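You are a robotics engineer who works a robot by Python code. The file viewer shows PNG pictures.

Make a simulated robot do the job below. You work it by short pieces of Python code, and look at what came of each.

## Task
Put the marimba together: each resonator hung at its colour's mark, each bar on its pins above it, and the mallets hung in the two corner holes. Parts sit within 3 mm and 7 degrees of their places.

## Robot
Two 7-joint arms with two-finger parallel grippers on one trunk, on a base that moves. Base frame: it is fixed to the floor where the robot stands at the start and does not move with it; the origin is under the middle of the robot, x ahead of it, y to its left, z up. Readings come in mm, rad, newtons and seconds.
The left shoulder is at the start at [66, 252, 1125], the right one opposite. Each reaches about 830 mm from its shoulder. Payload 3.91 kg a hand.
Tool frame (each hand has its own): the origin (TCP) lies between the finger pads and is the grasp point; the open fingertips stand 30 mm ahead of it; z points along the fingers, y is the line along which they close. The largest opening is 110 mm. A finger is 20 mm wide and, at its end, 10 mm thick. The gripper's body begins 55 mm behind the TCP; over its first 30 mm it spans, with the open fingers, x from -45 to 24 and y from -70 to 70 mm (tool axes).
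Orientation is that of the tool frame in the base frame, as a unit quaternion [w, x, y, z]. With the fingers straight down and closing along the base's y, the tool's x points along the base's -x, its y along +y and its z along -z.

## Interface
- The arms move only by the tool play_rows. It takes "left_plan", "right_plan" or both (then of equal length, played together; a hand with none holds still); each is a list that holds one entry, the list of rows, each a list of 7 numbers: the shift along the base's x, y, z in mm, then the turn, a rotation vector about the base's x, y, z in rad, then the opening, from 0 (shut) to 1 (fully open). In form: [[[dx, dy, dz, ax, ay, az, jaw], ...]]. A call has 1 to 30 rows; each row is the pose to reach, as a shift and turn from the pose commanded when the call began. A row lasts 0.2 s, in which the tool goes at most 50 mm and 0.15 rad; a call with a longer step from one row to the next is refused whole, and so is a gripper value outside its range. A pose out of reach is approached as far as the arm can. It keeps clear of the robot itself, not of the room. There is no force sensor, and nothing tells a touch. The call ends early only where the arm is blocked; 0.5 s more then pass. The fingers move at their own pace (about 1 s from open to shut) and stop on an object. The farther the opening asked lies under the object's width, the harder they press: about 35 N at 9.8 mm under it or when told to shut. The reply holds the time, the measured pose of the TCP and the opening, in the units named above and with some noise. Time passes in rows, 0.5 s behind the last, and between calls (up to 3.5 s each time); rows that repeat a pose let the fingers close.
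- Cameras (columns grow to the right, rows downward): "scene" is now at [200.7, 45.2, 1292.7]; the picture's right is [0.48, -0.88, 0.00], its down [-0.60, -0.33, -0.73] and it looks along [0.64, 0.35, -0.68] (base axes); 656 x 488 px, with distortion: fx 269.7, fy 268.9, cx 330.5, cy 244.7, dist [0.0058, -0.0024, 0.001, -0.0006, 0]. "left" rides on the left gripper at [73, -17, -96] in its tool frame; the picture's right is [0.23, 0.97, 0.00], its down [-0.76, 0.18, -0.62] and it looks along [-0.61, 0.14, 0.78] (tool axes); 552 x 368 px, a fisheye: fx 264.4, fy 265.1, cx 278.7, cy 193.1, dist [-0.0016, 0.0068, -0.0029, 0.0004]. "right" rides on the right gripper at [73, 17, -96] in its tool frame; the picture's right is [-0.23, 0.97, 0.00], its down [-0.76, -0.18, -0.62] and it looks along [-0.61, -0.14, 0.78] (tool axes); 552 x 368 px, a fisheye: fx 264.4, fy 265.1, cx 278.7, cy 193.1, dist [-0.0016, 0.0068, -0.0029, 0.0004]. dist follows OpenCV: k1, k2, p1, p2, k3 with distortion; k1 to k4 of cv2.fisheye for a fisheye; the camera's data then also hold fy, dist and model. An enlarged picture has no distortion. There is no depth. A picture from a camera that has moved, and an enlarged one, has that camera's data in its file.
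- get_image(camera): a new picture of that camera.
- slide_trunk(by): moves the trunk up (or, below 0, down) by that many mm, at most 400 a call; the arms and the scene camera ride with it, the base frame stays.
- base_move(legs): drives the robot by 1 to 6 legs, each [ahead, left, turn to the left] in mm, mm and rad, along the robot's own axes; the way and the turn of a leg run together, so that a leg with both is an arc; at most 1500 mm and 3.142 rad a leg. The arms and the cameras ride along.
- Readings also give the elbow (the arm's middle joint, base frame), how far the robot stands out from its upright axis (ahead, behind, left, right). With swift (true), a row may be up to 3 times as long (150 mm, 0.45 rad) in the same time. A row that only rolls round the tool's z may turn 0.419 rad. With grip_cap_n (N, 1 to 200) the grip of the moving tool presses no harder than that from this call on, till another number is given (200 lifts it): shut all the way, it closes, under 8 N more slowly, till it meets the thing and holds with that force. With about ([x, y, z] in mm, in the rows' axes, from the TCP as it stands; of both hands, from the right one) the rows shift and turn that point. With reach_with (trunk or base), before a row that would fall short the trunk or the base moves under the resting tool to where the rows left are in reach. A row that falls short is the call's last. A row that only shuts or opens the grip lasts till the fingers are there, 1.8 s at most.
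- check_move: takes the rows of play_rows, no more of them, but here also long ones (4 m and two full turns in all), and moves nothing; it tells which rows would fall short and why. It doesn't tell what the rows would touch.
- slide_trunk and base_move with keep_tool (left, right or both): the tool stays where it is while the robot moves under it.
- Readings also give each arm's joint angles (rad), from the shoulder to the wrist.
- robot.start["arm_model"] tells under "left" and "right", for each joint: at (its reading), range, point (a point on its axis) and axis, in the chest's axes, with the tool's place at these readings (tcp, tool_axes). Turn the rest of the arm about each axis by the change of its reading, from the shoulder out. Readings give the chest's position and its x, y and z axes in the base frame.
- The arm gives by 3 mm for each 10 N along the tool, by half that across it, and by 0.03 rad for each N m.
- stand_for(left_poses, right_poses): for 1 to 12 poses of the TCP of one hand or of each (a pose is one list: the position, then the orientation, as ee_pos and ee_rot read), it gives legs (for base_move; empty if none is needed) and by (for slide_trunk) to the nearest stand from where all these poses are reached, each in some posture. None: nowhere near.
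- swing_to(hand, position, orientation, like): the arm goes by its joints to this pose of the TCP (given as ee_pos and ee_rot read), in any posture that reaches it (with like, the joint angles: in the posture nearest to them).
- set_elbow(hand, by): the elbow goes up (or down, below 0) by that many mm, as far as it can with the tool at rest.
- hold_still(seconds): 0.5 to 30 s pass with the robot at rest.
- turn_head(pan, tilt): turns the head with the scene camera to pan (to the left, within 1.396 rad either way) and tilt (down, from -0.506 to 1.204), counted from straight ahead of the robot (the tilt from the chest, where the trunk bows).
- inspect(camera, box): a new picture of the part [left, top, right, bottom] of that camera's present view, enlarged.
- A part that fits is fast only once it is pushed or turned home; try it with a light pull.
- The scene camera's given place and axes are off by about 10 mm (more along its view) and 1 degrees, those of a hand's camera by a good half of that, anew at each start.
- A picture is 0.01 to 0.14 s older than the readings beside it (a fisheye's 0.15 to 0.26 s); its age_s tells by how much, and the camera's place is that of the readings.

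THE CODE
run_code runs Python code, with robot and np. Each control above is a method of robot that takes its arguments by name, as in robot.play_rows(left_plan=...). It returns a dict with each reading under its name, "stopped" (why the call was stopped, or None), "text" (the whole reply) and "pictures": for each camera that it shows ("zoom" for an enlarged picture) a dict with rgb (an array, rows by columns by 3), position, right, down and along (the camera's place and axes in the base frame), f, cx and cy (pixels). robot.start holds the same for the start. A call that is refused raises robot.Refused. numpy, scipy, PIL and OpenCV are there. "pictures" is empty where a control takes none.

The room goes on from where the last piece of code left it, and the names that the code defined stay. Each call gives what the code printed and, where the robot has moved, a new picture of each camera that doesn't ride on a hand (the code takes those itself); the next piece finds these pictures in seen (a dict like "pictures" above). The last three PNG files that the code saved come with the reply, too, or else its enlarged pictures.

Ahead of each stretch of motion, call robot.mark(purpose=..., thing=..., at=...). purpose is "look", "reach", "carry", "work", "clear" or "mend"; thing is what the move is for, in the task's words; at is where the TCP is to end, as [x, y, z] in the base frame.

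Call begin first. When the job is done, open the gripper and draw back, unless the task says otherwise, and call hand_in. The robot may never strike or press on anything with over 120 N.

Request:
begin()

```text
The code runs in /workdir/runs/start0.
t: 0.0
left_ee_pos: [363.4, 380.9, 1159.4]
left_ee_rot: [0.0, 0.0, 1.0, 0.0]
left_width: 110.1
left_joint angles: [0.384, 2.037, 0.552, 2.012, -0.96, 1.723, -2.494]
left_elbow: [108.4, 543.4, 1285.5]
right_ee_pos: [323.5, -348.1, 1183.7]
right_ee_rot: [0.001, 0.0, 1.0, 0.0]
right_width: 109.9
right_joint angles: [0.667, 2.279, 0.283, 2.108, -0.73, 1.571, -2.566]
right_elbow: [53.2, -501.0, 1349.7]
trunk travel left (down, up): [-389.0, 125.0]
robot x, y, heading: [-0.7, 2.8, -0.001]
stands out: [415.0, 295.0, 622.0, 580.0]
chest position: [48.4, 0.5, 1135.1]
chest axes: [[0.8848, 0.0, -0.466], [0.0, 1.0, 0.0], [0.466, 0.0, 0.8848]]
head pan, tilt: [0.503, 0.754]
at 0 s; pictures: scene
```

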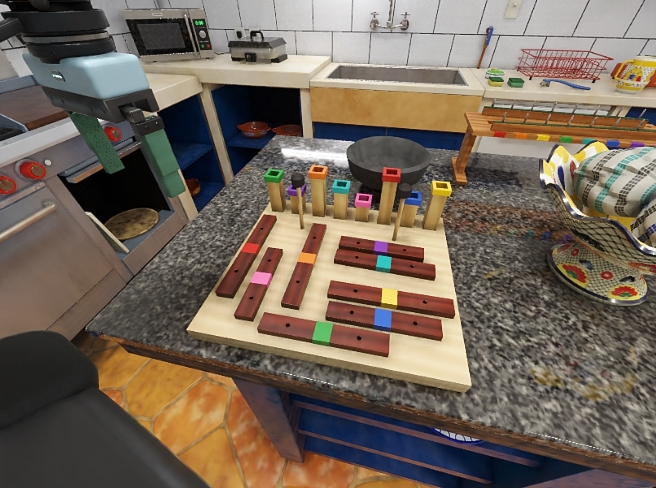

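```python
print({k:v for k,v in robot.start.items() if k not in('pictures','text')})
s=robot.start['pictures']['scene']
print({k:v for k,v in s.items() if k!='rgb'})
import inspect as I
print([m for m in dir(robot) if not m.startswith('_')])
r=robot.inspect(camera='scene',box=[200,140,480,350])
print({k:v for k,v in r['pictures']['zoom'].items() if k!='rgb'}, r['pictures']['zoom']['rgb'].shape)
r=robot.inspect(camera='scene',box=[440,70,656,230])
```

```text
{'stopped': None, 't': 0.0, 'left_ee_pos': [363.4, 380.9, 1159.4], 'left_ee_rot': [0.0, 0.0, 1.0, 0.0], 'left_width': 110.1, 'left_joint angles': [0.384, 2.037, 0.552, 2.012, -0.96, 1.723, -2.494], 'left_elbow': [108.4, 543.4, 1285.5], 'right_ee_pos': [323.5, -348.1, 1183.7], 'right_ee_rot': [0.001, 0.0, 1.0, 0.0], 'right_width': 109.9, 'right_joint angles': [0.667, 2.279, 0.283, 2.108, -0.73, 1.571, -2.566], 'right_elbow': [53.2, -501.0, 1349.7], 'trunk travel left (down, up)': [-389.0, 125.0], 'robot x, y, heading': [-0.7, 2.8, -0.001], 'stands out': [415.0, 295.0, 622.0, 580.0], 'chest position': [48.4, 0.5, 1135.1], 'chest axes': [[0.8848, 0.0, -0.466], [0.0, 1.0, 0.0], [0.466, 0.0, 0.8848]], 'head pan, tilt': [0.503, 0.754], 'arm_model': {'left': {'at': [0.38345, 2.0368, 0.55135, 2.01306, -0.9608, 1.72264, -2.49495], 'range': [[-1.15192, 2.96706], [-0.40143, 2.56563], [-2.56563, 2.56563], [0.03491, 2.51327], [-2.86234, 2.86234], [-2.00713, 2.00713], [-3.00197, 3.00197]], 'point': [[20.0, 182.0, 0.0], [20.0, 252.0, 0.0], [3.2, 341.2, 41.6], [-17.5, 542.2, 161.3], [47.5, 505.0, 231.6], [178.7, 380.7, 336.4], [204.3, 380.7, 287.8]], 'axis': [[0.0, -1.0, 0.0], [0.9274, 0.0, 0.3741], [0.1681, -0.8934, -0.4167], [0.7705, 0.3827, -0.5097], [-0.6277, 0.595, -0.502], [0.5325, 0.7985, 0.2807], [-0.4664, 0.0001, 0.8846]],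 'slides': [False, False, False, False, False, False, False], 'tcp': [267.3, 380.6, 168.4], 'tool_axes': [[-0.8846, -0.0008, -0.4664], [-0.0006, 1.0, -0.0004], [0.4664, -0.0001, -0.8846]]}, 'right': {'at': [0.66619, 2.27905, 0.28327, 2.10801, -0.7299, 1.57149, -2.56528], 'range': [[-1.15192, 2.96706], [-0.40143, 2.56563], [-2.56563, 2.56563], [0.03491, 2.51327], [-2.86234, 2.86234], [-2.00713, 2.00713], [-3.00197, 3.00197]], 'point': [[20.0, -182.0, 0.0], [20.0, -252.0, 0.0], [-20.1, -327.8, 51.1], [-95.1, -499.3, 193.0], [-23.0, -462.5, 256.3], [131.9, -348.7, 338.1], [157.6, -348.7, 289.5]], 'axis': [[0.0, -1.0, 0.0], [-0.7861, 0.0, -0.618], [-0.402, -0.7595, 0.5114], [-0.6704, 0.6246, 0.4006], [0.7416, 0.5448, 0.3915], [-0.482, 0.8385, -0.2539], [0.4661, 0.0, -0.8847]], 'slides': [False, False, False, False, False, False, False], 'tcp': [220.5, -348.7, 170.0], 'tool_axes': [[-0.8847, 0.0, -0.4661], [0.0, 1.0, 0.0], [0.4661, 0.0, -0.8847]]}}}
{'position': array([ 200.7,   45.2, 1292.7]), 'right': array([ 0.4824, -0.8759,  0.    ]), 'down': array([-0.5999, -0.3304, -0.7287]), 'along': array([ 0.6383,  0.3515, -0.6848]), 'f': 269.7, 'cx': 330.5, 'cy': 244.7, 'fy': 268.9, 'dist': array([ 0.0058, -0.0024,  0.001 , -0.0006,  0.    ]), 'model': 'radial', 'age_s': 0.027}
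['Refused', 'start']
{'position': array([ 200.7,   45.2, 1292.7]), 'right': array([ 0.4824, -0.8759,  0.    ]), 'down': array([-0.5999, -0.3304, -0.7287]), 'along': array([ 0.6383,  0.3515, -0.6848]), 'f': 626.4, 'cx': 305.6, 'cy': 243.9, 'age_s': 0.027} (489, 656, 3)
at 0 s; pictures: 002_zoom.png, 003_zoom.png
```

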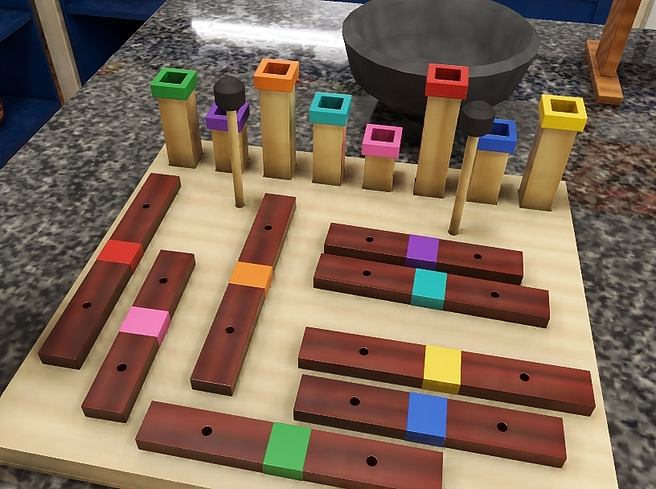

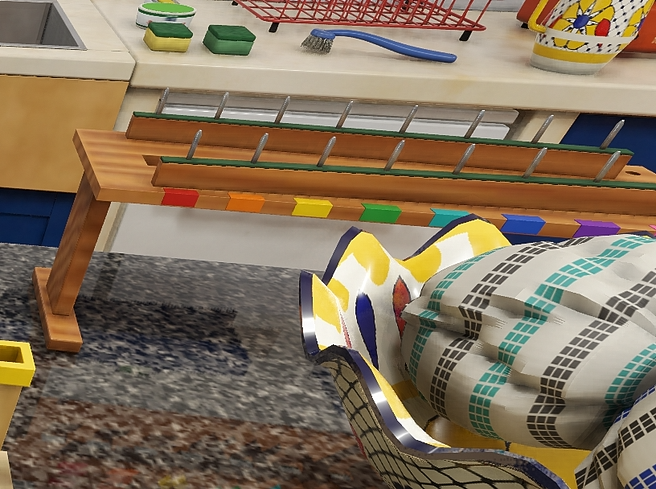

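```python
import pickle, cv2
from PIL import Image
P={}
P['s0']=robot.start['pictures']['scene']
P['z0a']=robot.inspect(camera='scene',box=[240,150,470,260])['pictures']['zoom']
P['z0b']=robot.inspect(camera='scene',box=[180,200,340,340])['pictures']['zoom']
P['z0c']=robot.inspect(camera='scene',box=[240,220,480,400])['pictures']['zoom']
P['z0d']=robot.inspect(camera='scene',box=[440,70,656,230])['pictures']['zoom']
robot.mark(purpose='look',thing='marimba frame',at=[323.5,-348.1,1183.7])
r=robot.turn_head(pan=-0.1,tilt=0.55)
print(r['text'])
P['s1']=robot.get_image(camera='scene')['pictures']['scene']
print({k:v for k,v in P['s1'].items() if k!='rgb'})
```

```text
t: 1.4
left_ee_pos: [363.4, 380.9, 1159.4]
left_ee_rot: [0.0, 0.0, 1.0, 0.0]
left_width: 110.1
left_joint angles: [0.384, 2.037, 0.552, 2.012, -0.96, 1.723, -2.494]
left_elbow: [108.4, 543.4, 1285.5]
right_ee_pos: [323.5, -348.1, 1183.7]
right_ee_rot: [0.001, 0.0, 1.0, 0.0]
right_width: 109.9
right_joint angles: [0.667, 2.279, 0.283, 2.108, -0.73, 1.571, -2.566]
right_elbow: [53.2, -501.0, 1349.7]
trunk travel left (down, up): [-389.0, 125.0]
robot x, y, heading: [-0.7, 2.8, -0.001]
stands out: [415.0, 295.0, 622.0, 580.0]
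chest position: [48.4, 0.5, 1135.1]
chest axes: [[0.8848, 0.0, -0.466], [0.0, 1.0, 0.0], [0.466, 0.0, 0.8848]]
head pan, tilt: [-0.099, 0.548]
{'position': array([ 220.8,  -10.2, 1313. ]), 'right': array([-0.0997, -0.995 ,  0.    ]), 'down': array([-0.519 ,  0.052 , -0.8532]), 'along': array([ 0.849 , -0.0851, -0.5216]), 'f': 269.7, 'cx': 330.5, 'cy': 244.7, 'fy': 268.9, 'dist': array([ 0.0058, -0.0024,  0.001 , -0.0006,  0.    ]), 'model': 'radial', 'age_s': 0.033}
at 1 s; pictures: scene, 005_zoom.png, 006_zoom.png, 007_zoom.png
```

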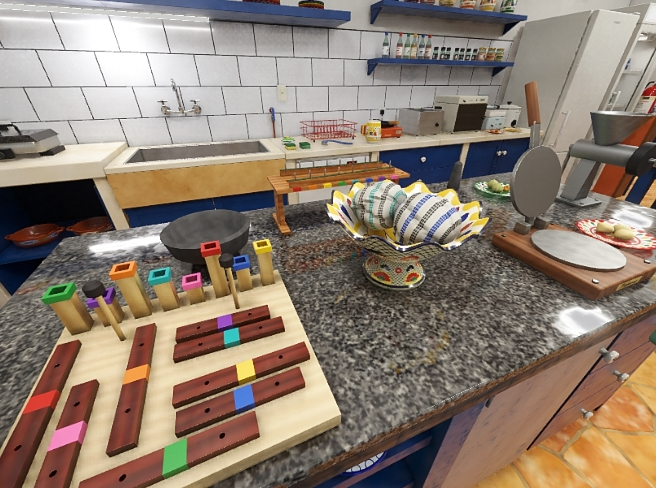

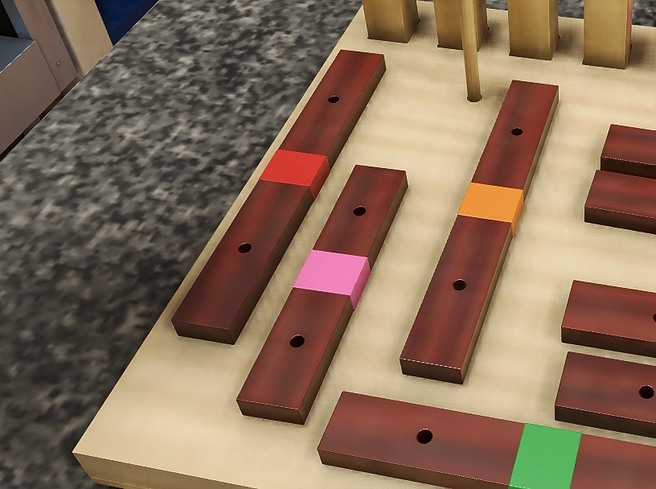

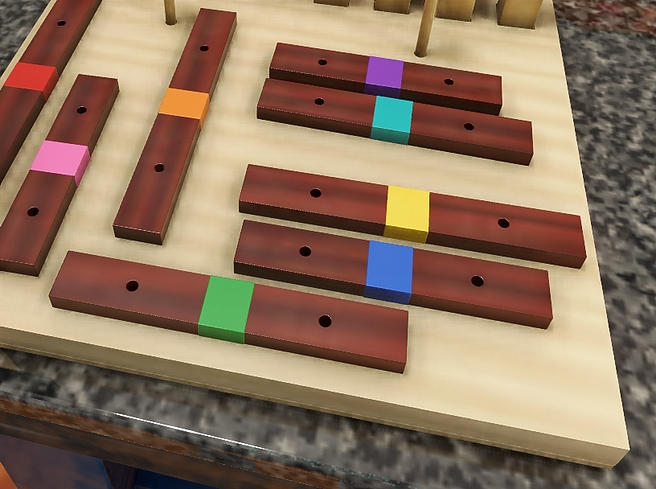

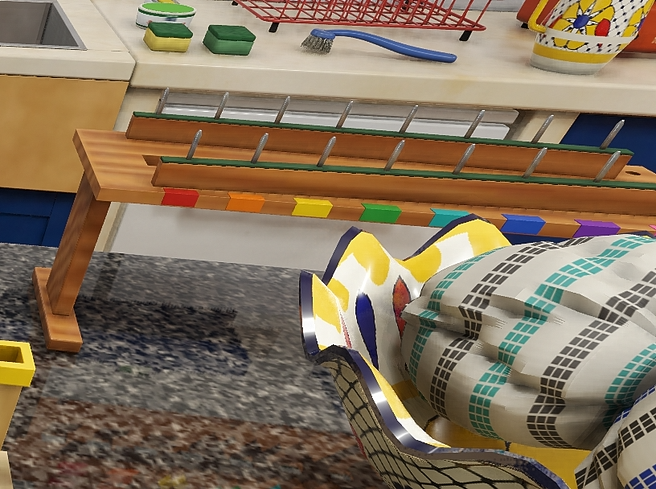

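```python
P['z1a']=robot.inspect(camera='scene',box=[260,135,420,255])['pictures']['zoom']
for c in ['left','right']:
    P[c+'0']=robot.get_image(camera=c)['pictures'][c]
    print({k:v for k,v in P[c+'0'].items() if k!='rgb'})
def save(p,name): Image.fromarray(p['rgb'] if isinstance(p,dict) else p).save(name)
save(P['z1a'],'a.png');save(P['left0'],'b.png');save(P['right0'],'c.png')
```

```text
{'position': array([ 289.7,  364.2, 1255.8]), 'right': array([-2.286e-01,  9.736e-01,  3.000e-04]), 'down': array([0.7625, 0.1789, 0.6217]), 'along': array([ 0.6052,  0.1424, -0.7833]), 'f': 264.4, 'cx': 278.7, 'cy': 193.1, 'fy': 265.1, 'dist': array([-0.0016,  0.0068, -0.0029,  0.0004]), 'model': 'fisheye', 'age_s': 0.201}
{'position': array([ 250.8, -332.1, 1276.6]), 'right': array([0.2264, 0.974 , 0.0012]), 'down': array([ 0.762 , -0.1779,  0.6226]), 'along': array([ 0.6067, -0.1401, -0.7825]), 'f': 264.4, 'cx': 278.7, 'cy': 193.1, 'fy': 265.1, 'dist': array([-0.0016,  0.0068, -0.0029,  0.0004]), 'model': 'fisheye', 'age_s': 0.251}
at 1 s; pictures: a.png, b.png, c.png
```

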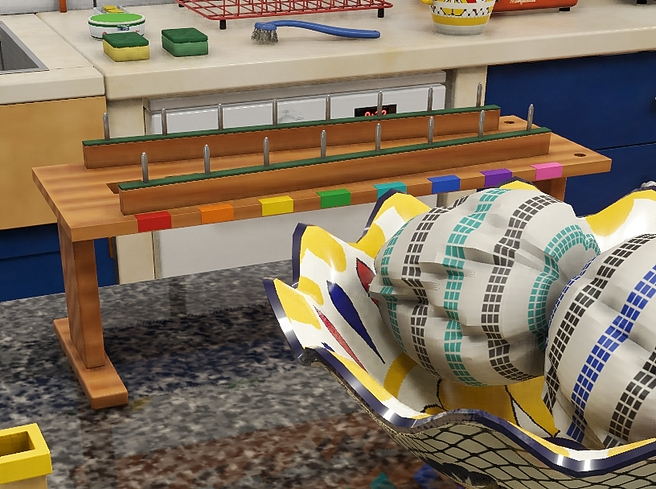

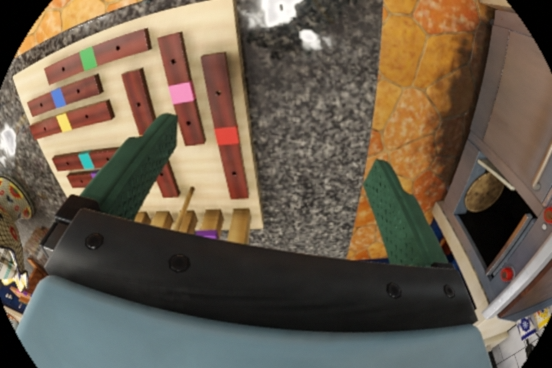

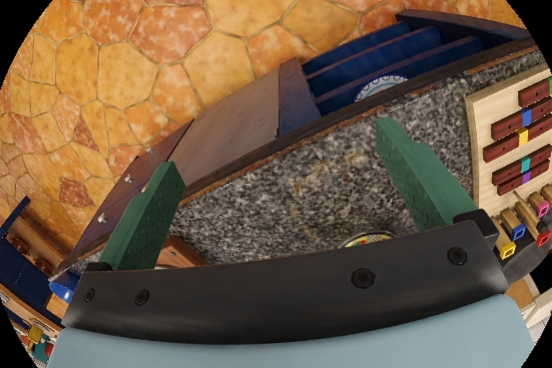

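```python
def ray(p,u,v):
    f=p['f'];fy=p.get('fy',f)
    K=np.array([[f,0,p['cx']],[0,fy,p['cy']],[0,0,1.]])
    pt=np.array([[[u,v]]],float)
    m=p.get('model')
    if m=='fisheye':
        x=(u-p['cx'])/f;y=(v-p['cy'])/fy;td=np.hypot(x,y);th=td;k=p['dist']
        for _ in range(20): th=td/(1+k[0]*th**2+k[1]*th**4+k[2]*th**6+k[3]*th**8)
        d=np.array([np.sin(th)*x/max(td,1e-9),np.sin(th)*y/max(td,1e-9),np.cos(th)])
    elif m=='radial':
        x,y=cv2.undistortPoints(pt,K,np.array(p['dist'])).ravel(); d=np.array([x,y,1])
    else: d=np.array([(u-p['cx'])/f,(v-p['cy'])/fy,1])
    R=np.array([p['right'],p['down'],p['along']]).T
    d=R@d
    return np.array(p['position'],float),d/np.linalg.norm(d)
def proj(p,X):
    X=np.atleast_2d(np.array(X,float))
    R=np.array([p['right'],p['down'],p['along']])
    c=(X-p['position'])@R.T
    f=p['f'];fy=p.get('fy',f);m=p.get('model')
    if m=='fisheye':
        r=np.hypot(c[:,0],c[:,1]);th=np.arctan2(r,c[:,2]);k=p['dist']
        td=th*(1+k[0]*th**2+k[1]*th**4+k[2]*th**6+k[3]*th**8)
        x=td*c[:,0]/np.maximum(r,1e-9);y=td*c[:,1]/np.maximum(r,1e-9)
    else:
        x=c[:,0]/c[:,2];y=c[:,1]/c[:,2]
        if m=='radial':
            k1,k2,p1,p2,k3=p['dist'];r2=x*x+y*y;g=1+k1*r2+k2*r2**2+k3*r2**3
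            x,y=x*g+2*p1*x*y+p2*(r2+2*x*x),y*g+p1*(r2+2*y*y)+2*p2*x*y
    return np.stack([f*x+p['cx'],fy*y+p['cy']],1)
def onz(p,u,v,z):
    o,d=ray(p,u,v);return o+d*(z-o[2])/d[2]
def tri(obs):
    A=np.zeros((3,3));b=np.zeros(3);L=[ray(*o) for o in obs]
    for o,d in L:
        M=np.eye(3)-np.outer(d,d);A+=M;b+=M@o
    X=np.linalg.solve(A,b)
    return X,[round(float(np.linalg.norm(np.cross(X-o,d))),1) for o,d in L]
np.set_printoptions(precision=1,suppress=True,linewidth=150)
for nm,obs in dict(
 green=[(P['s0'],323,331),(P['s1'],175,455),(P['left0'],87,57)],
 red=[(P['s0'],251,248),(P['s1'],41,401),(P['left0'],227,135)],
 pink=[(P['s0'],261,277),(P['s1'],68,434),(P['left0'],181,92)],
 blue=[(P['s0'],383,316),(P['s1'],244,396),(P['left0'],58,96),(P['right0'],526,117)],
 yellow=[(P['s0'],389,295),(P['s1'],245,369),(P['left0'],65,121),(P['right0'],523,135)],
 ).items(): print(nm,*tri(obs))
print('redmark',tri([(P['z0d'],180,197),(P['z1a'],153,220)]))
print('foot',tri([(P['z0d'],62,348),(P['z1a'],110,405)]))
```

```text
green [359.  140.6 970.4] [5.8, 6.7, 0.9]
red [440.8 334.9 963. ] [6.4, 5.6, 0.8]
pink [394.7 272.8 965.8] [6.2, 6.5, 0.6]
blue [425.1  75.9 958.2] [7.2, 7.5, 8.7, 10.7]
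yellow [464.9  81.4 956.3] [6.8, 7.9, 7.8, 9.3]
redmark (array([ 917.9,    9.1, 1062.4]), [2.5, 2.5])
foot (array([922.1,  49. , 922.9]), [2.5, 2.5])
at 1 s; pictures: none, as the robot has not moved
```

```python
def ortho(p,z,xr,yr,s):
    xs=np.arange(xr[1],xr[0],-s);ys=np.arange(yr[1],yr[0],-s)
    X,Y=np.meshgrid(xs,ys,indexing='ij')
    W=np.stack([X.ravel(),Y.ravel(),np.full(X.size,z)],1)
    uv=proj(p,W);ok=((W-p['position'])@np.array(p['along']))>20
    uv[~ok]=-10
    im=cv2.remap(p['rgb'],uv[:,0].reshape(X.shape).astype('f4'),uv[:,1].reshape(X.shape).astype('f4'),cv2.INTER_CUBIC)
    return im
def grid(im,xr,yr,s,g=200):
    im=im.copy()
    for x in range(int(np.ceil(xr[0]/g)*g),int(xr[1]),g):
        r=int((xr[1]-x)/s);cv2.line(im,(0,r),(im.shape[1],r),(0,255,255),1);cv2.putText(im,str(x),(2,r-2),0,0.4,(255,255,0),1)
    for y in range(int(np.ceil(yr[0]/g)*g),int(yr[1]),g):
        c=int((yr[1]-y)/s);cv2.line(im,(c,0),(c,im.shape[0]),(0,255,255),1);cv2.putText(im,str(y),(c+2,12),0,0.4,(255,255,0),1)
    return im
xr=(-200,2800);yr=(-1600,1800)
a=ortho(P['s0'],935,xr,yr,3.5);b=ortho(P['s1'],935,xr,yr,3.5)
save(grid(a,xr,yr,3.5),'a.png');save(grid(b,xr,yr,3.5),'b.png')
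```

```text
at 1 s; pictures: a.png, b.png
```

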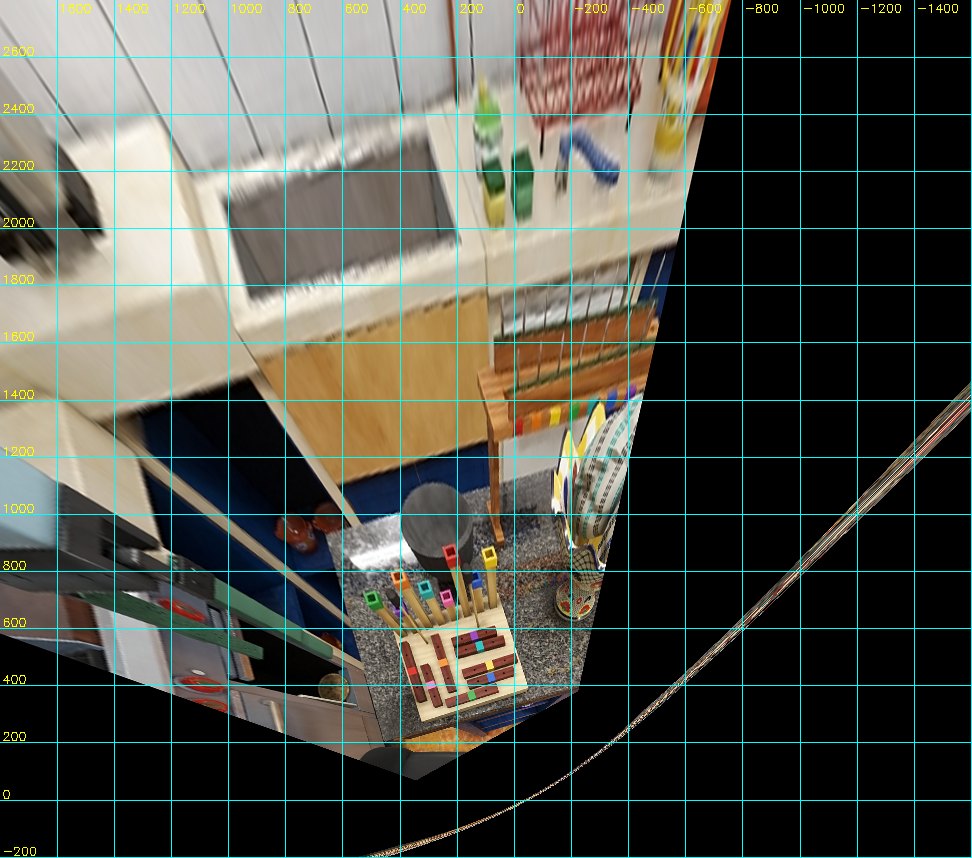

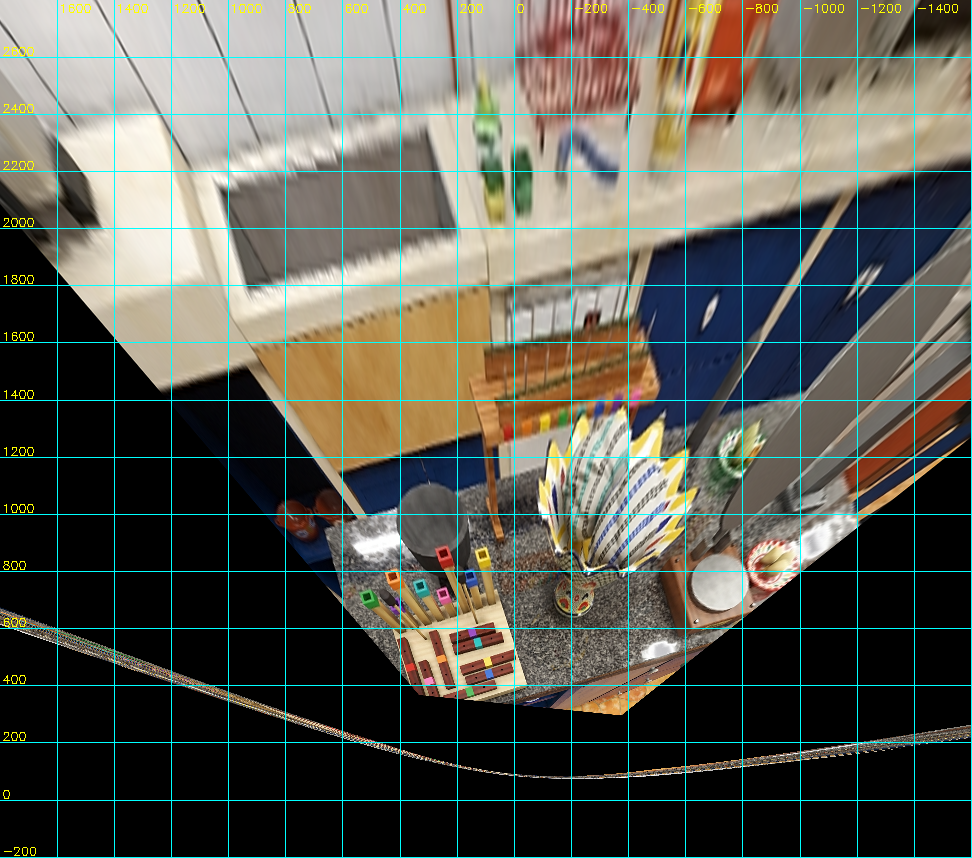

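```python
from scipy.spatial.transform import Rotation as Rot
z=P['z1a']
for nm,uv in dict(red=(153,217),orange=(217,208),yellow=(277,201),green=(335,194),teal=(390,187),blue=(444,180),purple=(496,173),pink=(548,166),cNL=(72,227),cFL=(32,168),cNR=(611,158),hN=(580,154),hF=(507,122)).items():
    print(nm,onz(z,*uv,1065))
print('foot',onz(z,93,409,928),onz(z,128,404,928))
def quat(R):
    q=Rot.from_matrix(R).as_quat();return [float(q[3]),float(q[0]),float(q[1]),float(q[2])]
def Rq(q): return Rot.from_quat([q[1],q[2],q[3],q[0]]).as_matrix()
Rdown=np.diag([-1.,1,-1])
def Rt(yaw,tilt=0,roll=0):
    # yaw about z (deg), tilt forward (fingers lean to heading)
    return Rot.from_euler('z',yaw,degrees=True).as_matrix()@Rot.from_euler('y',-tilt,degrees=True).as_matrix()@Rdown@Rot.from_euler('z',roll,degrees=True).as_matrix()
print(Rt(15,45))
for tilt in [0,30,45,60,80]:
  for hand in ['left','right']:
    for pos in [[980,0,1110],[1050,-270,1110]]:
        try:
            r=robot.stand_for(**{hand+'_poses':[pos+quat(Rt(15,tilt))]})
            print(tilt,hand,pos,r['text'][:200].replace('\n',' | '))
        except robot.Refused as e: print(e)
```

```text
red [ 923.5    9.9 1065. ]
orange [ 937.  -33. 1065.]
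yellow [ 947.2  -74.6 1065. ]
green [ 958.  -116.2 1065. ]
teal [ 969.2 -157.1 1065. ]
blue [ 981.  -198.8 1065. ]
purple [ 993.3 -240.4 1065. ]
pink [1006.1 -283.6 1065. ]
cNL [ 909.7   61.9 1065. ]
cFL [1039.6  100.2 1065. ]
cNR [1021.  -337.5 1065. ]
hN [1033.5 -317.4 1065. ]
hF [1129.1 -286.  1065. ]
foot [913.   61.3 928. ] [917.9  36.6 928. ]
[[-0.7 -0.3  0.7]
 [-0.2  1.   0.2]
 [-0.7  0.  -0.7]]
0 left [980, 0, 1110] legs: None | by: None
0 left [1050, -270, 1110] legs: None | by: None
0 right [980, 0, 1110] legs: [[750.0, 825.0, 0.0], [0.0, 0.0, 0.262]] | by: 100.0
0 right [1050, -270, 1110] legs: None | by: None
30 left [980, 0, 1110] legs: [[150.0, -225.0, 0.0], [0.0, 0.0, -1.047]] | by: 100.0
30 left [1050, -270, 1110] legs: [[225.0, -525.0, 0.0], [0.0, 0.0, -1.047]] | by: 100.0
30 right [980, 0, 1110] legs: [[150.0, -225.0, 0.0], [0.0, 0.0, 1.571]] | by: 100.0
30 right [1050, -270, 1110] legs: [[150.0, -225.0, 0.0], [0.0, 0.0, 1.047]] | by: 0.0
45 left [980, 0, 1110] legs: [[150.0, -225.0, 0.0], [0.0, 0.0, -0.524]] | by: 0.0
45 left [1050, -270, 1110] legs: [[225.0, -525.0, 0.0], [0.0, 0.0, -0.524]] | by: 0.0
45 right [980, 0, 1110] legs: [[75.0, 0.0, 0.0], [0.0, 0.0, 1.047]] | by: 0.0
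45 right [1050, -270, 1110] legs: [[150.0, -225.0, 0.0], [0.0, 0.0, 1.047]] | by: 0.0
60 left [980, 0, 1110] legs: [[150.0, -225.0, 0.0], [0.0, 0.0, -0.524]] | by: 0.0
60 left [1050, -270, 1110] legs: [[150.0, -225.0, 0.0], [0.0, 0.0, -1.047]] | by: 0.0
60 right [980, 0, 1110] legs: [[75.0, 0.0, 0.0], [0.0, 0.0, 1.047]] | by: 0.0
60 right [1050, -270, 1110] legs: [[150.0, -225.0, 0.0], [0.0, 0.0, 1.047]] | by: 0.0
80 left [980, 0, 1110] legs: [[150.0, -225.0, 0.0], [0.0, 0.0, -0.262]] | by: 0.0
80 left [1050, -270, 1110] legs: [[150.0, -225.0, 0.0], [0.0, 0.0, -1.047]] | by: 0.0
80 right [980, 0, 1110] legs: [[75.0, 0.0, 0.0], [0.0, 0.0, 1.047]] | by: 0.0
80 right [1050, -270, 1110] legs: [[150.0, -225.0, 0.0], [0.0, 0.0, 1.047]] | by: 0.0
at 1 s; pictures: scene
```

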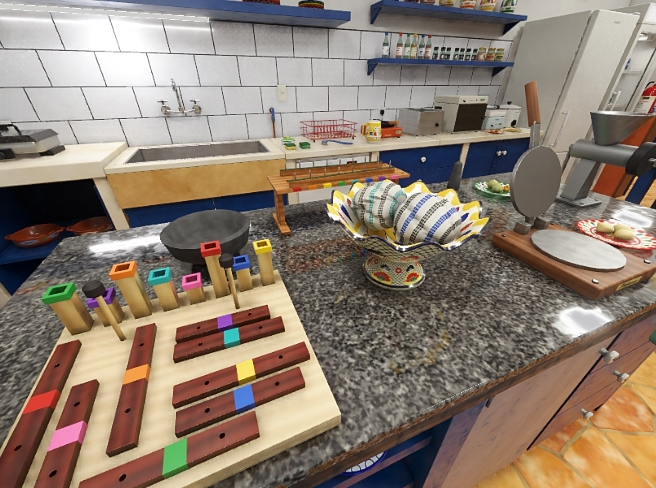

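```python
P['rz']=robot.inspect(camera='right',box=[150,0,552,260])['pictures']['zoom']
P['lz']=robot.inspect(camera='left',box=[0,0,330,250])['pictures']['zoom']
print({k:v for k,v in P['rz'].items() if k!='rgb'})
xr=(-200,1100);yr=(-1200,900)
save(grid(ortho(P['right0'],0,xr,yr,2.5),xr,yr,2.5,100),'a.png');save(P['rz'],'b.png');save(P['lz'],'c.png')
```

```text
{'position': array([ 250.8, -332.1, 1276.6]), 'right': array([0.2, 1. , 0. ]), 'down': array([ 0.8, -0.2,  0.6]), 'along': array([ 0.6, -0.1, -0.8]), 'f': 196.5, 'cx': 130.5, 'cy': 421.2, 'age_s': 0.251}
at 1 s; pictures: a.png, b.png, c.png
```

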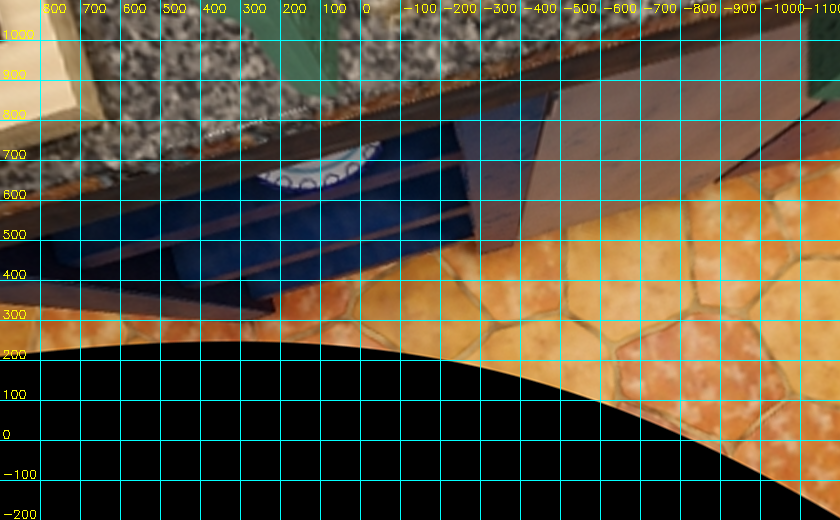

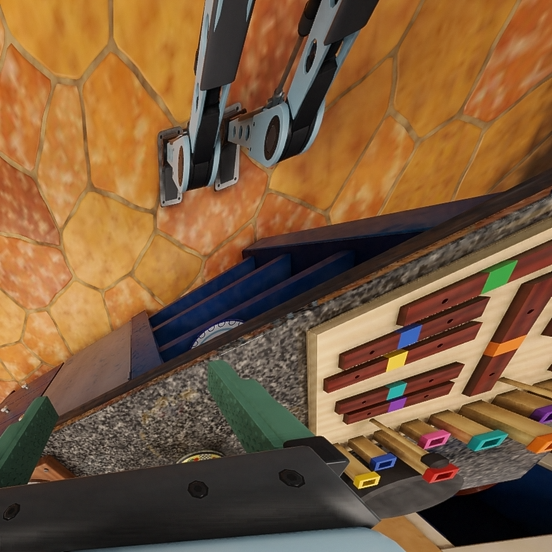

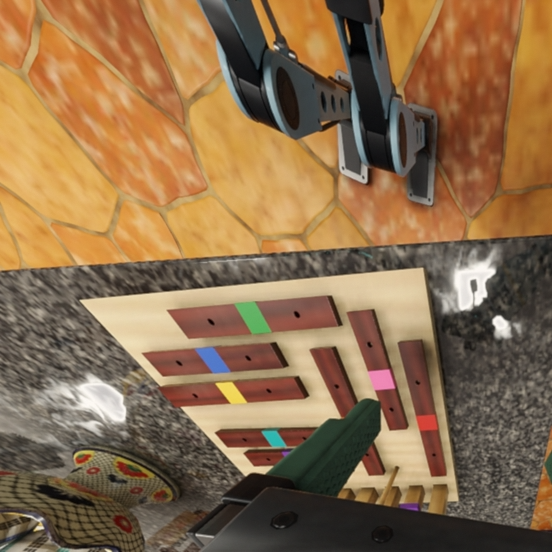

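```python
import time
P['z1b']=robot.inspect(camera='scene',box=[165,232,285,322])['pictures']['zoom']
P['z1c']=robot.inspect(camera='scene',box=[35,250,175,355])['pictures']['zoom']
P['z1d']=robot.inspect(camera='scene',box=[262,145,342,205])['pictures']['zoom']
P['z1e']=robot.inspect(camera='scene',box=[335,145,415,205])['pictures']['zoom']
save(P['z1b'],'a.png');save(P['z1c'],'b.png');save(np.hstack([P['z1d']['rgb'],P['z1e']['rgb']]),'c.png')
```

```text
at 1 s; pictures: a.png, b.png, c.png
```

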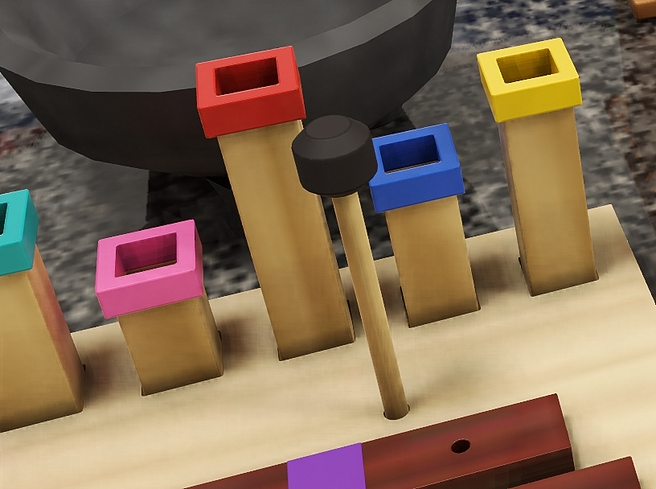

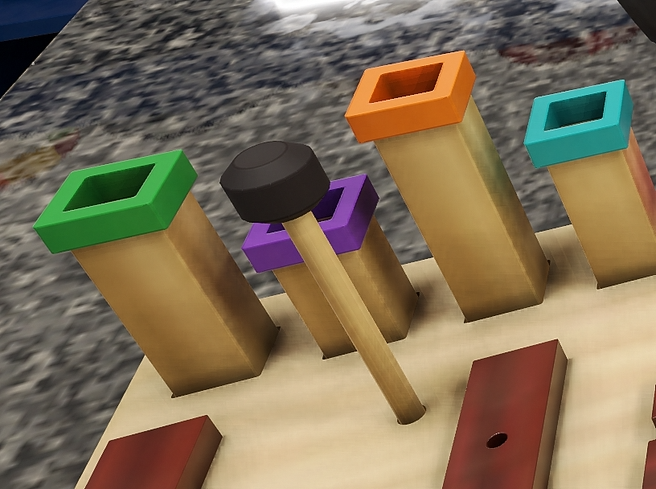

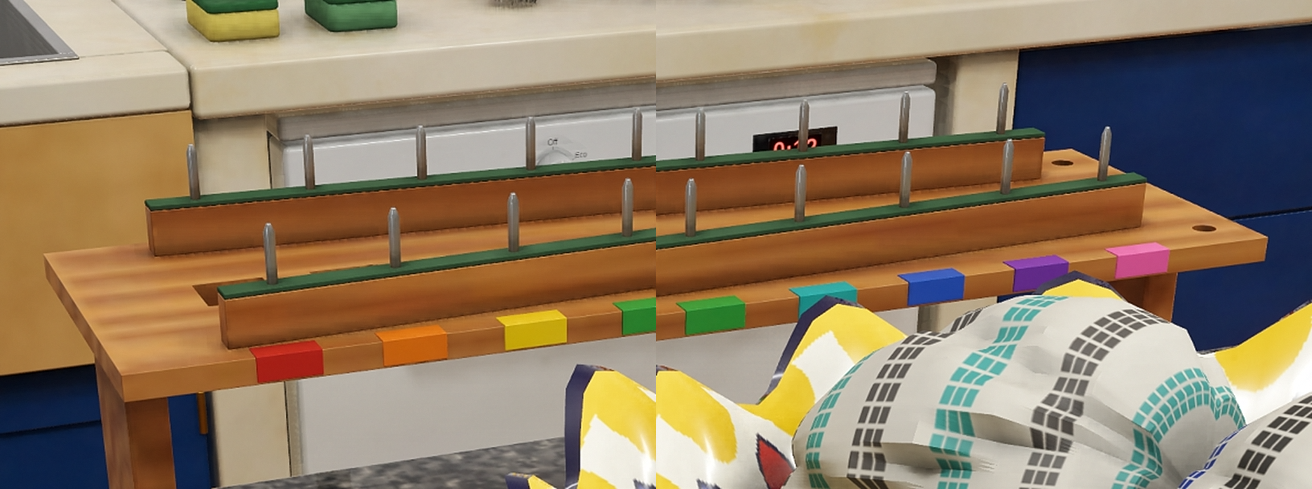

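```python
P['lz1']=robot.inspect(camera='left',box=[10,10,170,170])['pictures']['zoom']
P['lz2']=robot.inspect(camera='left',box=[110,20,280,220])['pictures']['zoom']
P['rz1']=robot.inspect(camera='right',box=[460,60,552,260])['pictures']['zoom']
for k in ['lz1','lz2','rz1']: print(P[k]['rgb'].shape,P[k]['f'],P[k]['cx'],P[k]['cy'],P[k]['along'])
save(P['lz1'],'a.png');save(P['lz2'],'b.png');save(P['rz1'],'c.png')
```

```text
(552, 552, 3) 269.0 576.7 576.7 [ 0.6  0.1 -0.8]
(552, 552, 3) 530.4 513.2 489.0 [ 0.6  0.1 -0.8]
(552, 552, 3) 215.0 90.8 460.8 [ 0.6 -0.1 -0.8]
at 1 s; pictures: a.png, b.png, c.png
```

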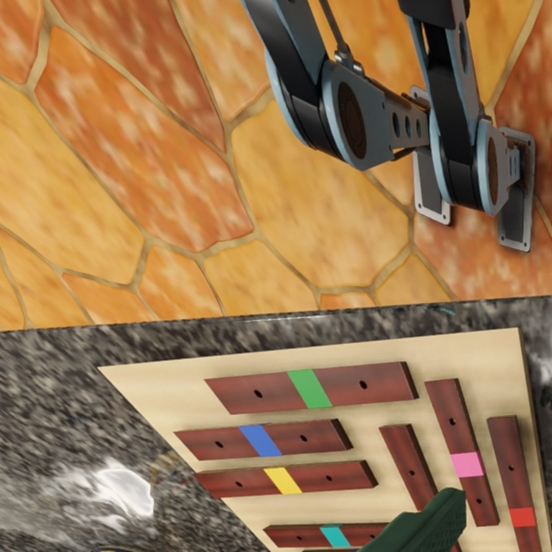

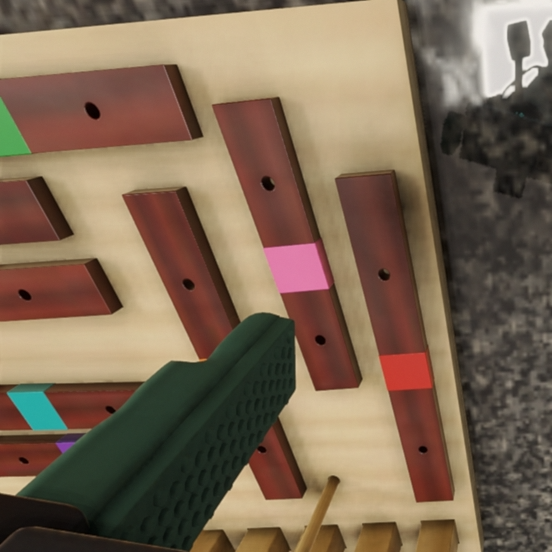

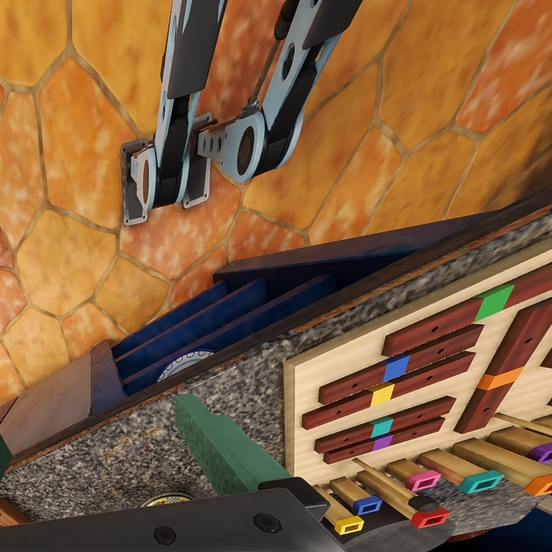

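```python
from scipy.optimize import least_squares
def corr(p,e):
    q=dict(p);R=np.array([p['right'],p['down'],p['along']],float).T
    U,_,Vt=np.linalg.svd(R);R=U@Vt
    q['position']=np.array(p['position'])+R@e[:3]
    R=R@Rot.from_rotvec(e[3:6]).as_matrix()
    q['right'],q['down'],q['along']=R.T
    return q
def camof(k): return 'left' if k[0]=='l' else 'right' if k[0]=='r' else 'scene'
P['z1f']=robot.inspect(camera='scene',box=[0,290,345,488])['pictures']['zoom']
OB0={
'z0b':dict(redF=(334,99),redN=(245,247),pinkF=(360,211),pinkN=(297,341),orangeF=(517,131),orangeN=(460,285),greenL=(425,436)),
'z0c':dict(redF=(61,23),pinkF=(82,110),pinkN=(33,211),orangeF=(204,48),orangeN=(159,168),greenL=(132,286),greenR=(325,321),blueL=(305,251),blueR=(478,281),yellowL=(316,192),yellowR=(504,223),tealL=(319,101),tealR=(469,126),purpleL=(322,62),purpleR=(449,82)),
'lz2':dict(greenL=(93,110),pinkN=(267,183),pinkF=(320,340),redN=(384,274),redF=(423,450),orangeN=(188,284),orangeF=(262,450),yellowL=(25,294),tealL=(111,409),purpleR=(23,460)),
'lz1':dict(greenR=(259,394),greenL=(363,384),blueR=(219,444),blueL=(305,438),yellowR=(240,483),yellowL=(329,478)),
'rz1':dict(greenR=(441,327),greenL=(542,277),blueR=(357,385),blueL=(431,352),yellowR=(338,411),yellowL=(422,377),tealR=(348,440),tealL=(412,416),purpleR=(353,454),purpleL=(411,433)),
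'z1b':dict(purpleR=(461,446)),'z1c':dict(orangeF=(497,440)),
}
names=sorted({n for o in OB0.values() for n in o})
X0=np.array([onz(P['z0c'],*OB0['z0c'][n],962)[:2] if n in OB0['z0c'] else onz(P['z0b'],*OB0['z0b'][n],962)[:2] for n in names])
cams=['scene','left','right'];sig=dict(scene=[7,7,12,.012,.012,.012],left=[4,4,6,.007,.007,.007],right=[4,4,6,.007,.007,.007])
def res(x):
    E={c:x[6*i:6*i+6]*sig[c] for i,c in enumerate(cams)};z=x[18];XY=x[19:].reshape(-1,2)
    r=list(x[:18])
    for k,o in OB0.items():
        q=corr(P[k],E[camof(k)])
        for n,uv in o.items(): r+=list((proj(q,[*XY[names.index(n)],z])[0]-uv)/1.0)
    return np.array(r)
s=least_squares(res,np.r_[np.zeros(18),962,X0.ravel()])
E={c:s.x[6*i:6*i+6]*sig[c] for i,c in enumerate(cams)}
print(np.sqrt(np.mean(s.fun[18:]**2)),s.x[18]);
for c in cams: print(c,E[c][:3],np.degrees(E[c][3:]))
H=dict(zip(names,s.x[19:].reshape(-1,2)))
for c in ['red','orange','yellow','green','teal','blue','purple','pink']:
    a,b=[H[n] for n in names if n.startswith(c)]
    print(c,(a+b)/2,round(np.linalg.norm(a-b),1),round(np.degrees(np.arctan2(*(a-b)[::-1])),1))
save(P['z1f'],'a.png')
```

```text
1.285056305997127 971.7198757277655
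scene [ 15.6  -5.  -10.5] [0.9 0.4 0.1]
left [-7.7  3.5 -5.7] [-0.6 -0.2 -0.5]
right [-6.3  2.5  2.8] [0.9 1.6 0.5]
red [448.1 325.6] 113.7 17.8
orange [475.8 222.1] 109.3 17.1
yellow [466.1  68.5] 102.9 107.0
green [366.5 129.1] 96.2 106.9
teal [530.9 101.7] 92.9 105.1
blue [426.3  64.4] 88.0 106.6
purple [565.  120.3] 84.2 105.3
pink [401.7 262.7] 79.6 18.5
at 1 s; pictures: a.png
```

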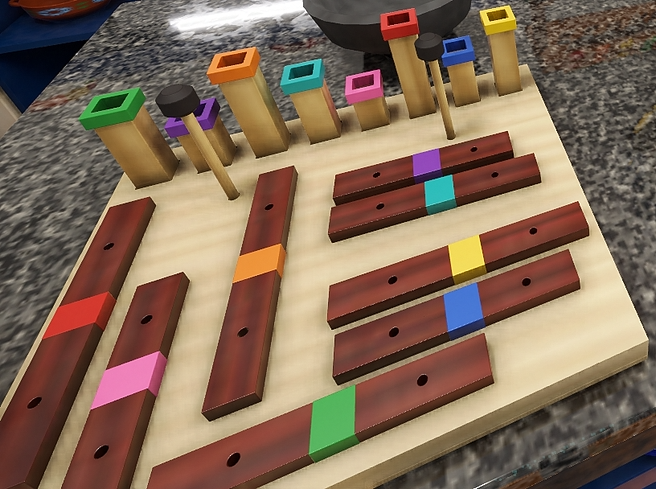

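```python
C={k:corr(P[k],E[camof(k)]) for k in P}
A0=np.radians(16);Nn=np.array([np.cos(A0),np.sin(A0),0]);Tt=np.array([-np.sin(A0),np.cos(A0),0])
def nt(X): X=np.array(X);return np.array([X@Nn,X@Tt,X[2]])
def hz(p,uv,xy):  # height where ray passes over xy
    o,d=ray(p,*uv);s=(np.array(xy[:2])-o[:2])@d[:2]/(d[:2]@d[:2]);return o+s*d
zb=971.7
c=C['z0c']
print('yellow band top',[nt(onz(c,*uv,zb)) for uv in [(387,187),(428,191),(386,225),(428,230)]])
print('blue band top',[nt(onz(c,*uv,zb)) for uv in [(368,241),(412,246),(366,285),(411,290)]])
print('teal band top',[nt(onz(c,*uv,zb)) for uv in [(375,96),(412,100),(373,124),(411,128)]])
print('purple band top',[nt(onz(c,*uv,zb)) for uv in [(367,57),(402,60),(365,82),(401,86)]])
print('green band top',[nt(onz(c,*uv,zb)) for uv in [(209,276),(253,282),(197,322),(243,329)]])
a=onz(c,243,329,zb);print('bar bottom',hz(c,(243,343),a))
zt=zb-12
a=onz(c,629,449,zt);print('board corner',nt(a),hz(c,(617,467),a))
zc=940
f=C['z1a'];a=onz(f,93,409,zc);b=onz(f,128,404,zc);print('foot',nt(a),nt(b))
for zz in [1060,1070,1080]:
    print(zz,[nt(onz(f,*uv,zz)) for uv in [(72,227),(32,168),(611,158),(153,217),(548,166),(580,154),(507,122)]])
print('edge',[nt(onz(C['s0'],*uv,zc)) for uv in [(86,329),(656,463),(274,137)]],[nt(onz(C['s1'],*uv,zc)) for uv in [(656,300),(330,470)]])
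print('bowl foot',[nt(onz(C['s1'],*uv,zc)) for uv in [(363,270),(423,270),(395,289)]])
for nm,obs in dict(bowlL=[(C['z0d'],304,272),(C['z1a'],265,279)],bowlB=[(C['z0d'],352,228),(C['z1a'],300,224)],bowlC=[(C['z0d'],472,215),(C['z1a'],390,190)]).items():
    X,e=tri(obs);print(nm,nt(X),e)
c=C['z1b']
for nm,b,t in [('red',(280,361),(204,138)),('yellow',(530,296),(494,123)),('blue',(409,328),(376,211)),('pink',(143,396),(104,319))]:
    a=onz(c,*b,zt);print(nm,nt(a),hz(c,t,a-2*Nn))
a=onz(c,397,413,zt);print('mallet',nt(a),hz(c,(333,128),a))
print('tube w',nt(onz(c,353,342,zt))-nt(onz(c,280,361,zt)))
c=C['z1c']
for nm,b,t in [('green',(173,396),(50,253)),('purple',(324,359),(257,272)),('orange',(467,322),(358,142)),('teal',(598,288),(535,168))]:
    a=onz(c,*b,zt);print(nm,nt(a),hz(c,t,a-2*Nn))
a=onz(c,411,415,zt);print('mallet',nt(a),hz(c,(266,156),a))
```

```text
yellow band top [array([478.7, -49.7, 971.7]), array([480.9, -72.6, 971.7]), array([452.3, -51.2, 971.7]), array([454. , -73.7, 971.7])]
blue band top [array([439.9, -42.6, 971.7]), array([441.9, -65.8, 971.7]), array([413.3, -44.2, 971.7]), array([415.4, -66.7, 971.7])]
teal band top [array([551.5, -36.2, 971.7]), array([553. , -59.8, 971.7]), array([526.4, -37.3, 971.7]), array([528.1, -60.5, 971.7])]
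purple band top [array([588.4, -27.4, 971.7]), array([590.5, -51. , 971.7]), array([563.2, -28.6, 971.7]), array([564.6, -52. , 971.7])]
green band top [array([400.9,  34.9, 971.7]), array([402.5,  12.1, 971.7]), array([375.1,  34.1, 971.7]), array([376.5,  11.5, 971.7])]
bar bottom [358.7 114.8 957.8]
board corner [ 364.6 -167.   959.7] [396.  -61.1 941. ]
foot [ 901.5 -214.5  940. ] [ 899.4 -240.2  940. ]
1060 [array([ 953.5, -222.5, 1060. ]), array([1109.8, -223.5, 1060. ]), array([ 956.1, -687.5, 1060. ]), array([ 953. , -282.2, 1060. ]), array([ 955.9, -624.1, 1060. ]), array([ 976.3, -670.1, 1060. ]), array([1093.8, -669.9, 1060. ])]
1070 [array([ 924.7, -217.2, 1070. ]), array([1075.1, -218.1, 1070. ]), array([ 927.3, -664.5, 1070. ]), array([ 924.3, -274.6, 1070. ]), array([ 927.1, -603.5, 1070. ]), array([ 946.6, -647.8, 1070. ]), array([1059.7, -647.6, 1070. ])]
1080 [array([ 895.9, -211.9, 1080. ]), array([1040.4, -212.8, 1080. ]), array([ 898.4, -641.5, 1080. ]), array([ 895.5, -267.1, 1080. ]), array([ 898.2, -582.9, 1080. ]), array([ 917. , -625.4, 1080. ]), array([1025.6, -625.2, 1080. ])]
edge [array([334., 370., 940.]), array([ 334.2, -354.6,  940. ]), array([1107.4,  377. ,  940. ])] [array([ 337. , -869.6,  940. ]), array([ 324.1, -134.3,  940. ])]
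bowl foot [array([ 657.3, -354.4,  940. ]), array([ 603.3, -488.5,  940. ]), array([ 568.6, -385.9,  940. ])]
bowlL [ 669.3 -261.9 1120. ] [0.4, 0.4]
bowlB [ 744.3 -311.6 1117.8] [0.2, 0.2]
bowlC [ 763.2 -377.1 1123.9] [0.3, 0.3]
red [657.3 -26.6 959.7] [ 635.8  158.3 1059.3]
yellow [ 660.4 -117.6  959.7] [ 664.7   71.3 1040.9]
blue [658.5 -72.2 959.7] [ 650.3  113.8 1015.9]
pink [656.1  19.1 959.7] [622.1 201.2 997.9]
mallet [613.7 -63.4 959.7] [ 607.6  107.5 1077.9]
tube w [  0.9 -25.5   0. ]
green [652.2 201.2 959.7] [ 567.1  374.8 1033.2]
purple [652.5 155.5 959.7] [ 580.7  330.6 1007.3]
orange [654.  109.6 959.7] [ 594.3  287.8 1051.1]
teal [655.5  64.6 959.7] [ 608.8  244.6 1024. ]
mallet [609.9 119.2 959.7] [ 553.7  282.4 1076.8]
at 1 s; pictures: none, as the robot has not moved
```

```python
def W(n,t,z): return n*Nn+t*Tt+np.array([0,0,z])
def Rn(yaw,tilt): return Rt(16+yaw,tilt)
def sf(poses):
    r=robot.stand_for(right_poses=[list(map(float,p))+quat(R) for p,R in poses])
    L=r.get('legs')
    if L: 
        b=nt([L[0][0],L[0][1],0]);return L,r['by'],b[:2],(np.degrees(L[-1][2])-16)
    return L,r['by']
for n in [960,984,1010,1030,1050,1070,1090]:
    print(n,sf([(W(n,-400,1120),Rn(0,30))]))
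for tl in [25,30,35,40,45]:
    poses=[(W(984,-271,1250),Rn(0,tl)),(W(984,-593,1120),Rn(0,tl)),(W(984,-593,1200),Rn(0,tl)),(W(520,190,985),Rn(0,tl)),(W(668,188,1060),Rn(0,tl)),(W(388,23,985),Rn(90,tl)),(W(1043,-636,1200),Rn(-20,45))]
    print(tl,sf(poses))
```

```text
960 ([[150.0, -225.0, 0.0], [0.0, 0.0, 1.571]], 100.0, array([  82.2, -257.6]), np.float64(74.01166961505233))
984 ([[150.0, -225.0, 0.0], [0.0, 0.0, 1.571]], 100.0, array([  82.2, -257.6]), np.float64(74.01166961505233))
1010 ([[150.0, -225.0, 0.0], [0.0, 0.0, 1.571]], 100.0, array([  82.2, -257.6]), np.float64(74.01166961505233))
1030 (None, None)
1050 (None, None)
1070 (None, None)
1090 (None, None)
25 (None, None)
30 (None, None)
35 (None, None)
40 (None, None)
45 (None, None)
at 1 s; pictures: scene
```

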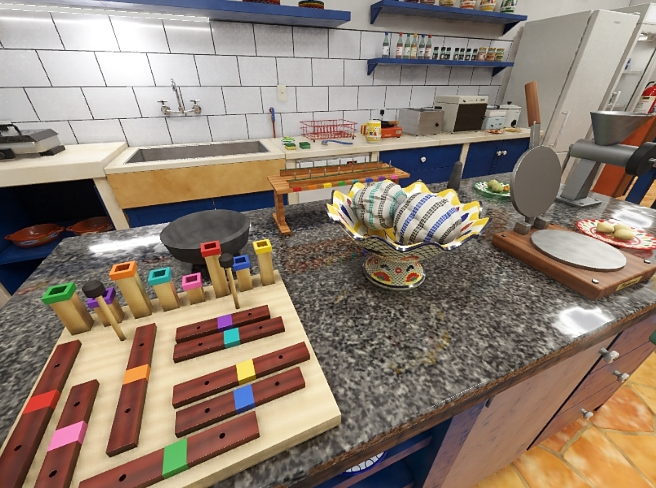

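```python
AM=robot.start['arm_model']
def fk(q,hand='right',full=False):
    m=AM[hand];R=np.eye(3);p=np.zeros(3);pts=[];axs=[]
    for i in range(7):
        a=np.array(m['axis'][i]);a/=np.linalg.norm(a);c=np.array(m['point'][i])
        pts.append(R@c+p);axs.append(R@a)
        Ri=Rot.from_rotvec(a*(q[i]-m['at'][i])).as_matrix()
        p=p+R@(c-Ri@c);R=R@Ri
    T=R@np.array(m['tcp'])+p;RT=R@np.array(m['tool_axes']).T
    return (T,RT,np.array(pts),np.array(axs)) if full else (T,RT)
Rc0=np.array(robot.start['chest axes']).T;pc0=np.array(robot.start['chest position'])
q0=np.array(AM['right']['at']);T,RT,pts,axs=fk(q0,full=True)
print(pc0+Rc0@T,(pc0+pts@Rc0.T))
for e in [0.035,0.15,0.3,0.5,0.7,1.0]:
    q=q0.copy();q[3]=e;T,RT,pts,axs=fk(q,full=True);print(e,np.linalg.norm(pts[5]-pts[1]),np.linalg.norm(T-pts[5]))
rng=np.array(AM['right']['range'])
def ik(pos,R,pc,Rc,qi=None,hand='right'):
    pt=Rc.T@(pos-pc);Rt_=Rc.T@R;q=(q0 if qi is None else qi).copy()
    for it in range(150):
        T,RT,pts,axs=fk(q,hand,True)
        e=np.r_[(pt-T)/300,Rot.from_matrix(Rt_@RT.T).as_rotvec()]
        if np.linalg.norm(e)<1e-4: break
        J=np.vstack([np.cross(axs,T-pts).T/300,axs.T])
        free=np.ones(7,bool)
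        for _ in range(3):
            Jf=J*free;dq=Jf.T@np.linalg.solve(Jf@Jf.T+1e-3*np.eye(6),e)
            hit=((q<=rng[:,0]+.05)&(dq<0))|((q>=rng[:,1]-.05)&(dq>0))
            if not hit.any():break
            free&=~hit
        dq*=min(1,0.3/np.abs(dq).max());q=np.clip(q+dq,rng[:,0]+.05,rng[:,1]-.05)
    return q,np.linalg.norm(e[:3])*300,np.linalg.norm(e[3:])
# check_move from here: how far does the arm go
def rows_to(p0,R0,p1,R1,j=1): return list(map(float,np.r_[p1-p0,Rot.from_matrix(R1@R0.T).as_rotvec(),j]))
p0=np.array(robot.start['right_ee_pos']);R0=Rq(robot.start['right_ee_rot'])
rows=[rows_to(p0,R0,np.array([x,-252,1000.]),Rt(0,30)) for x in range(700,860,10)]
print(robot.check_move(right_plan=[rows])['text'])
```

```text
[ 322.7 -348.2 1182.8] [[  66.1 -181.5 1125.8]
 [  66.1 -251.5 1125.8]
 [  54.4 -327.3 1189.7]
 [  54.2 -498.8 1350.2]
 [ 147.5 -462.  1372.6]
 [ 322.7 -348.2 1372.8]
 [ 322.8 -348.2 1317.8]]
0.035 640.9376045364965 190.01992000840332
0.15 642.6838273105776 190.01992000840337
0.3 641.7740881337821 190.01992000840337
0.5 634.960934868321 190.01992000840337
0.7 621.8139766114148 190.01992000840332
1.0 590.5236144076366 190.01992000840337
right hand would fall short: row 4, 5, 6, 7, 8, 9, 10, 11, 12, 13, 14, 15, 16 (row 4: joint 2 at its end (1 is at the shoulder); short by 9.0 mm and 0.0 rad; no clear posture reaches the last pose from here; it does with the base 100.0 mm ahead and 0.0 to the left; with reach_with the robot looks for a place from which the rows are in reach)
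at 1 s; pictures: scene
```

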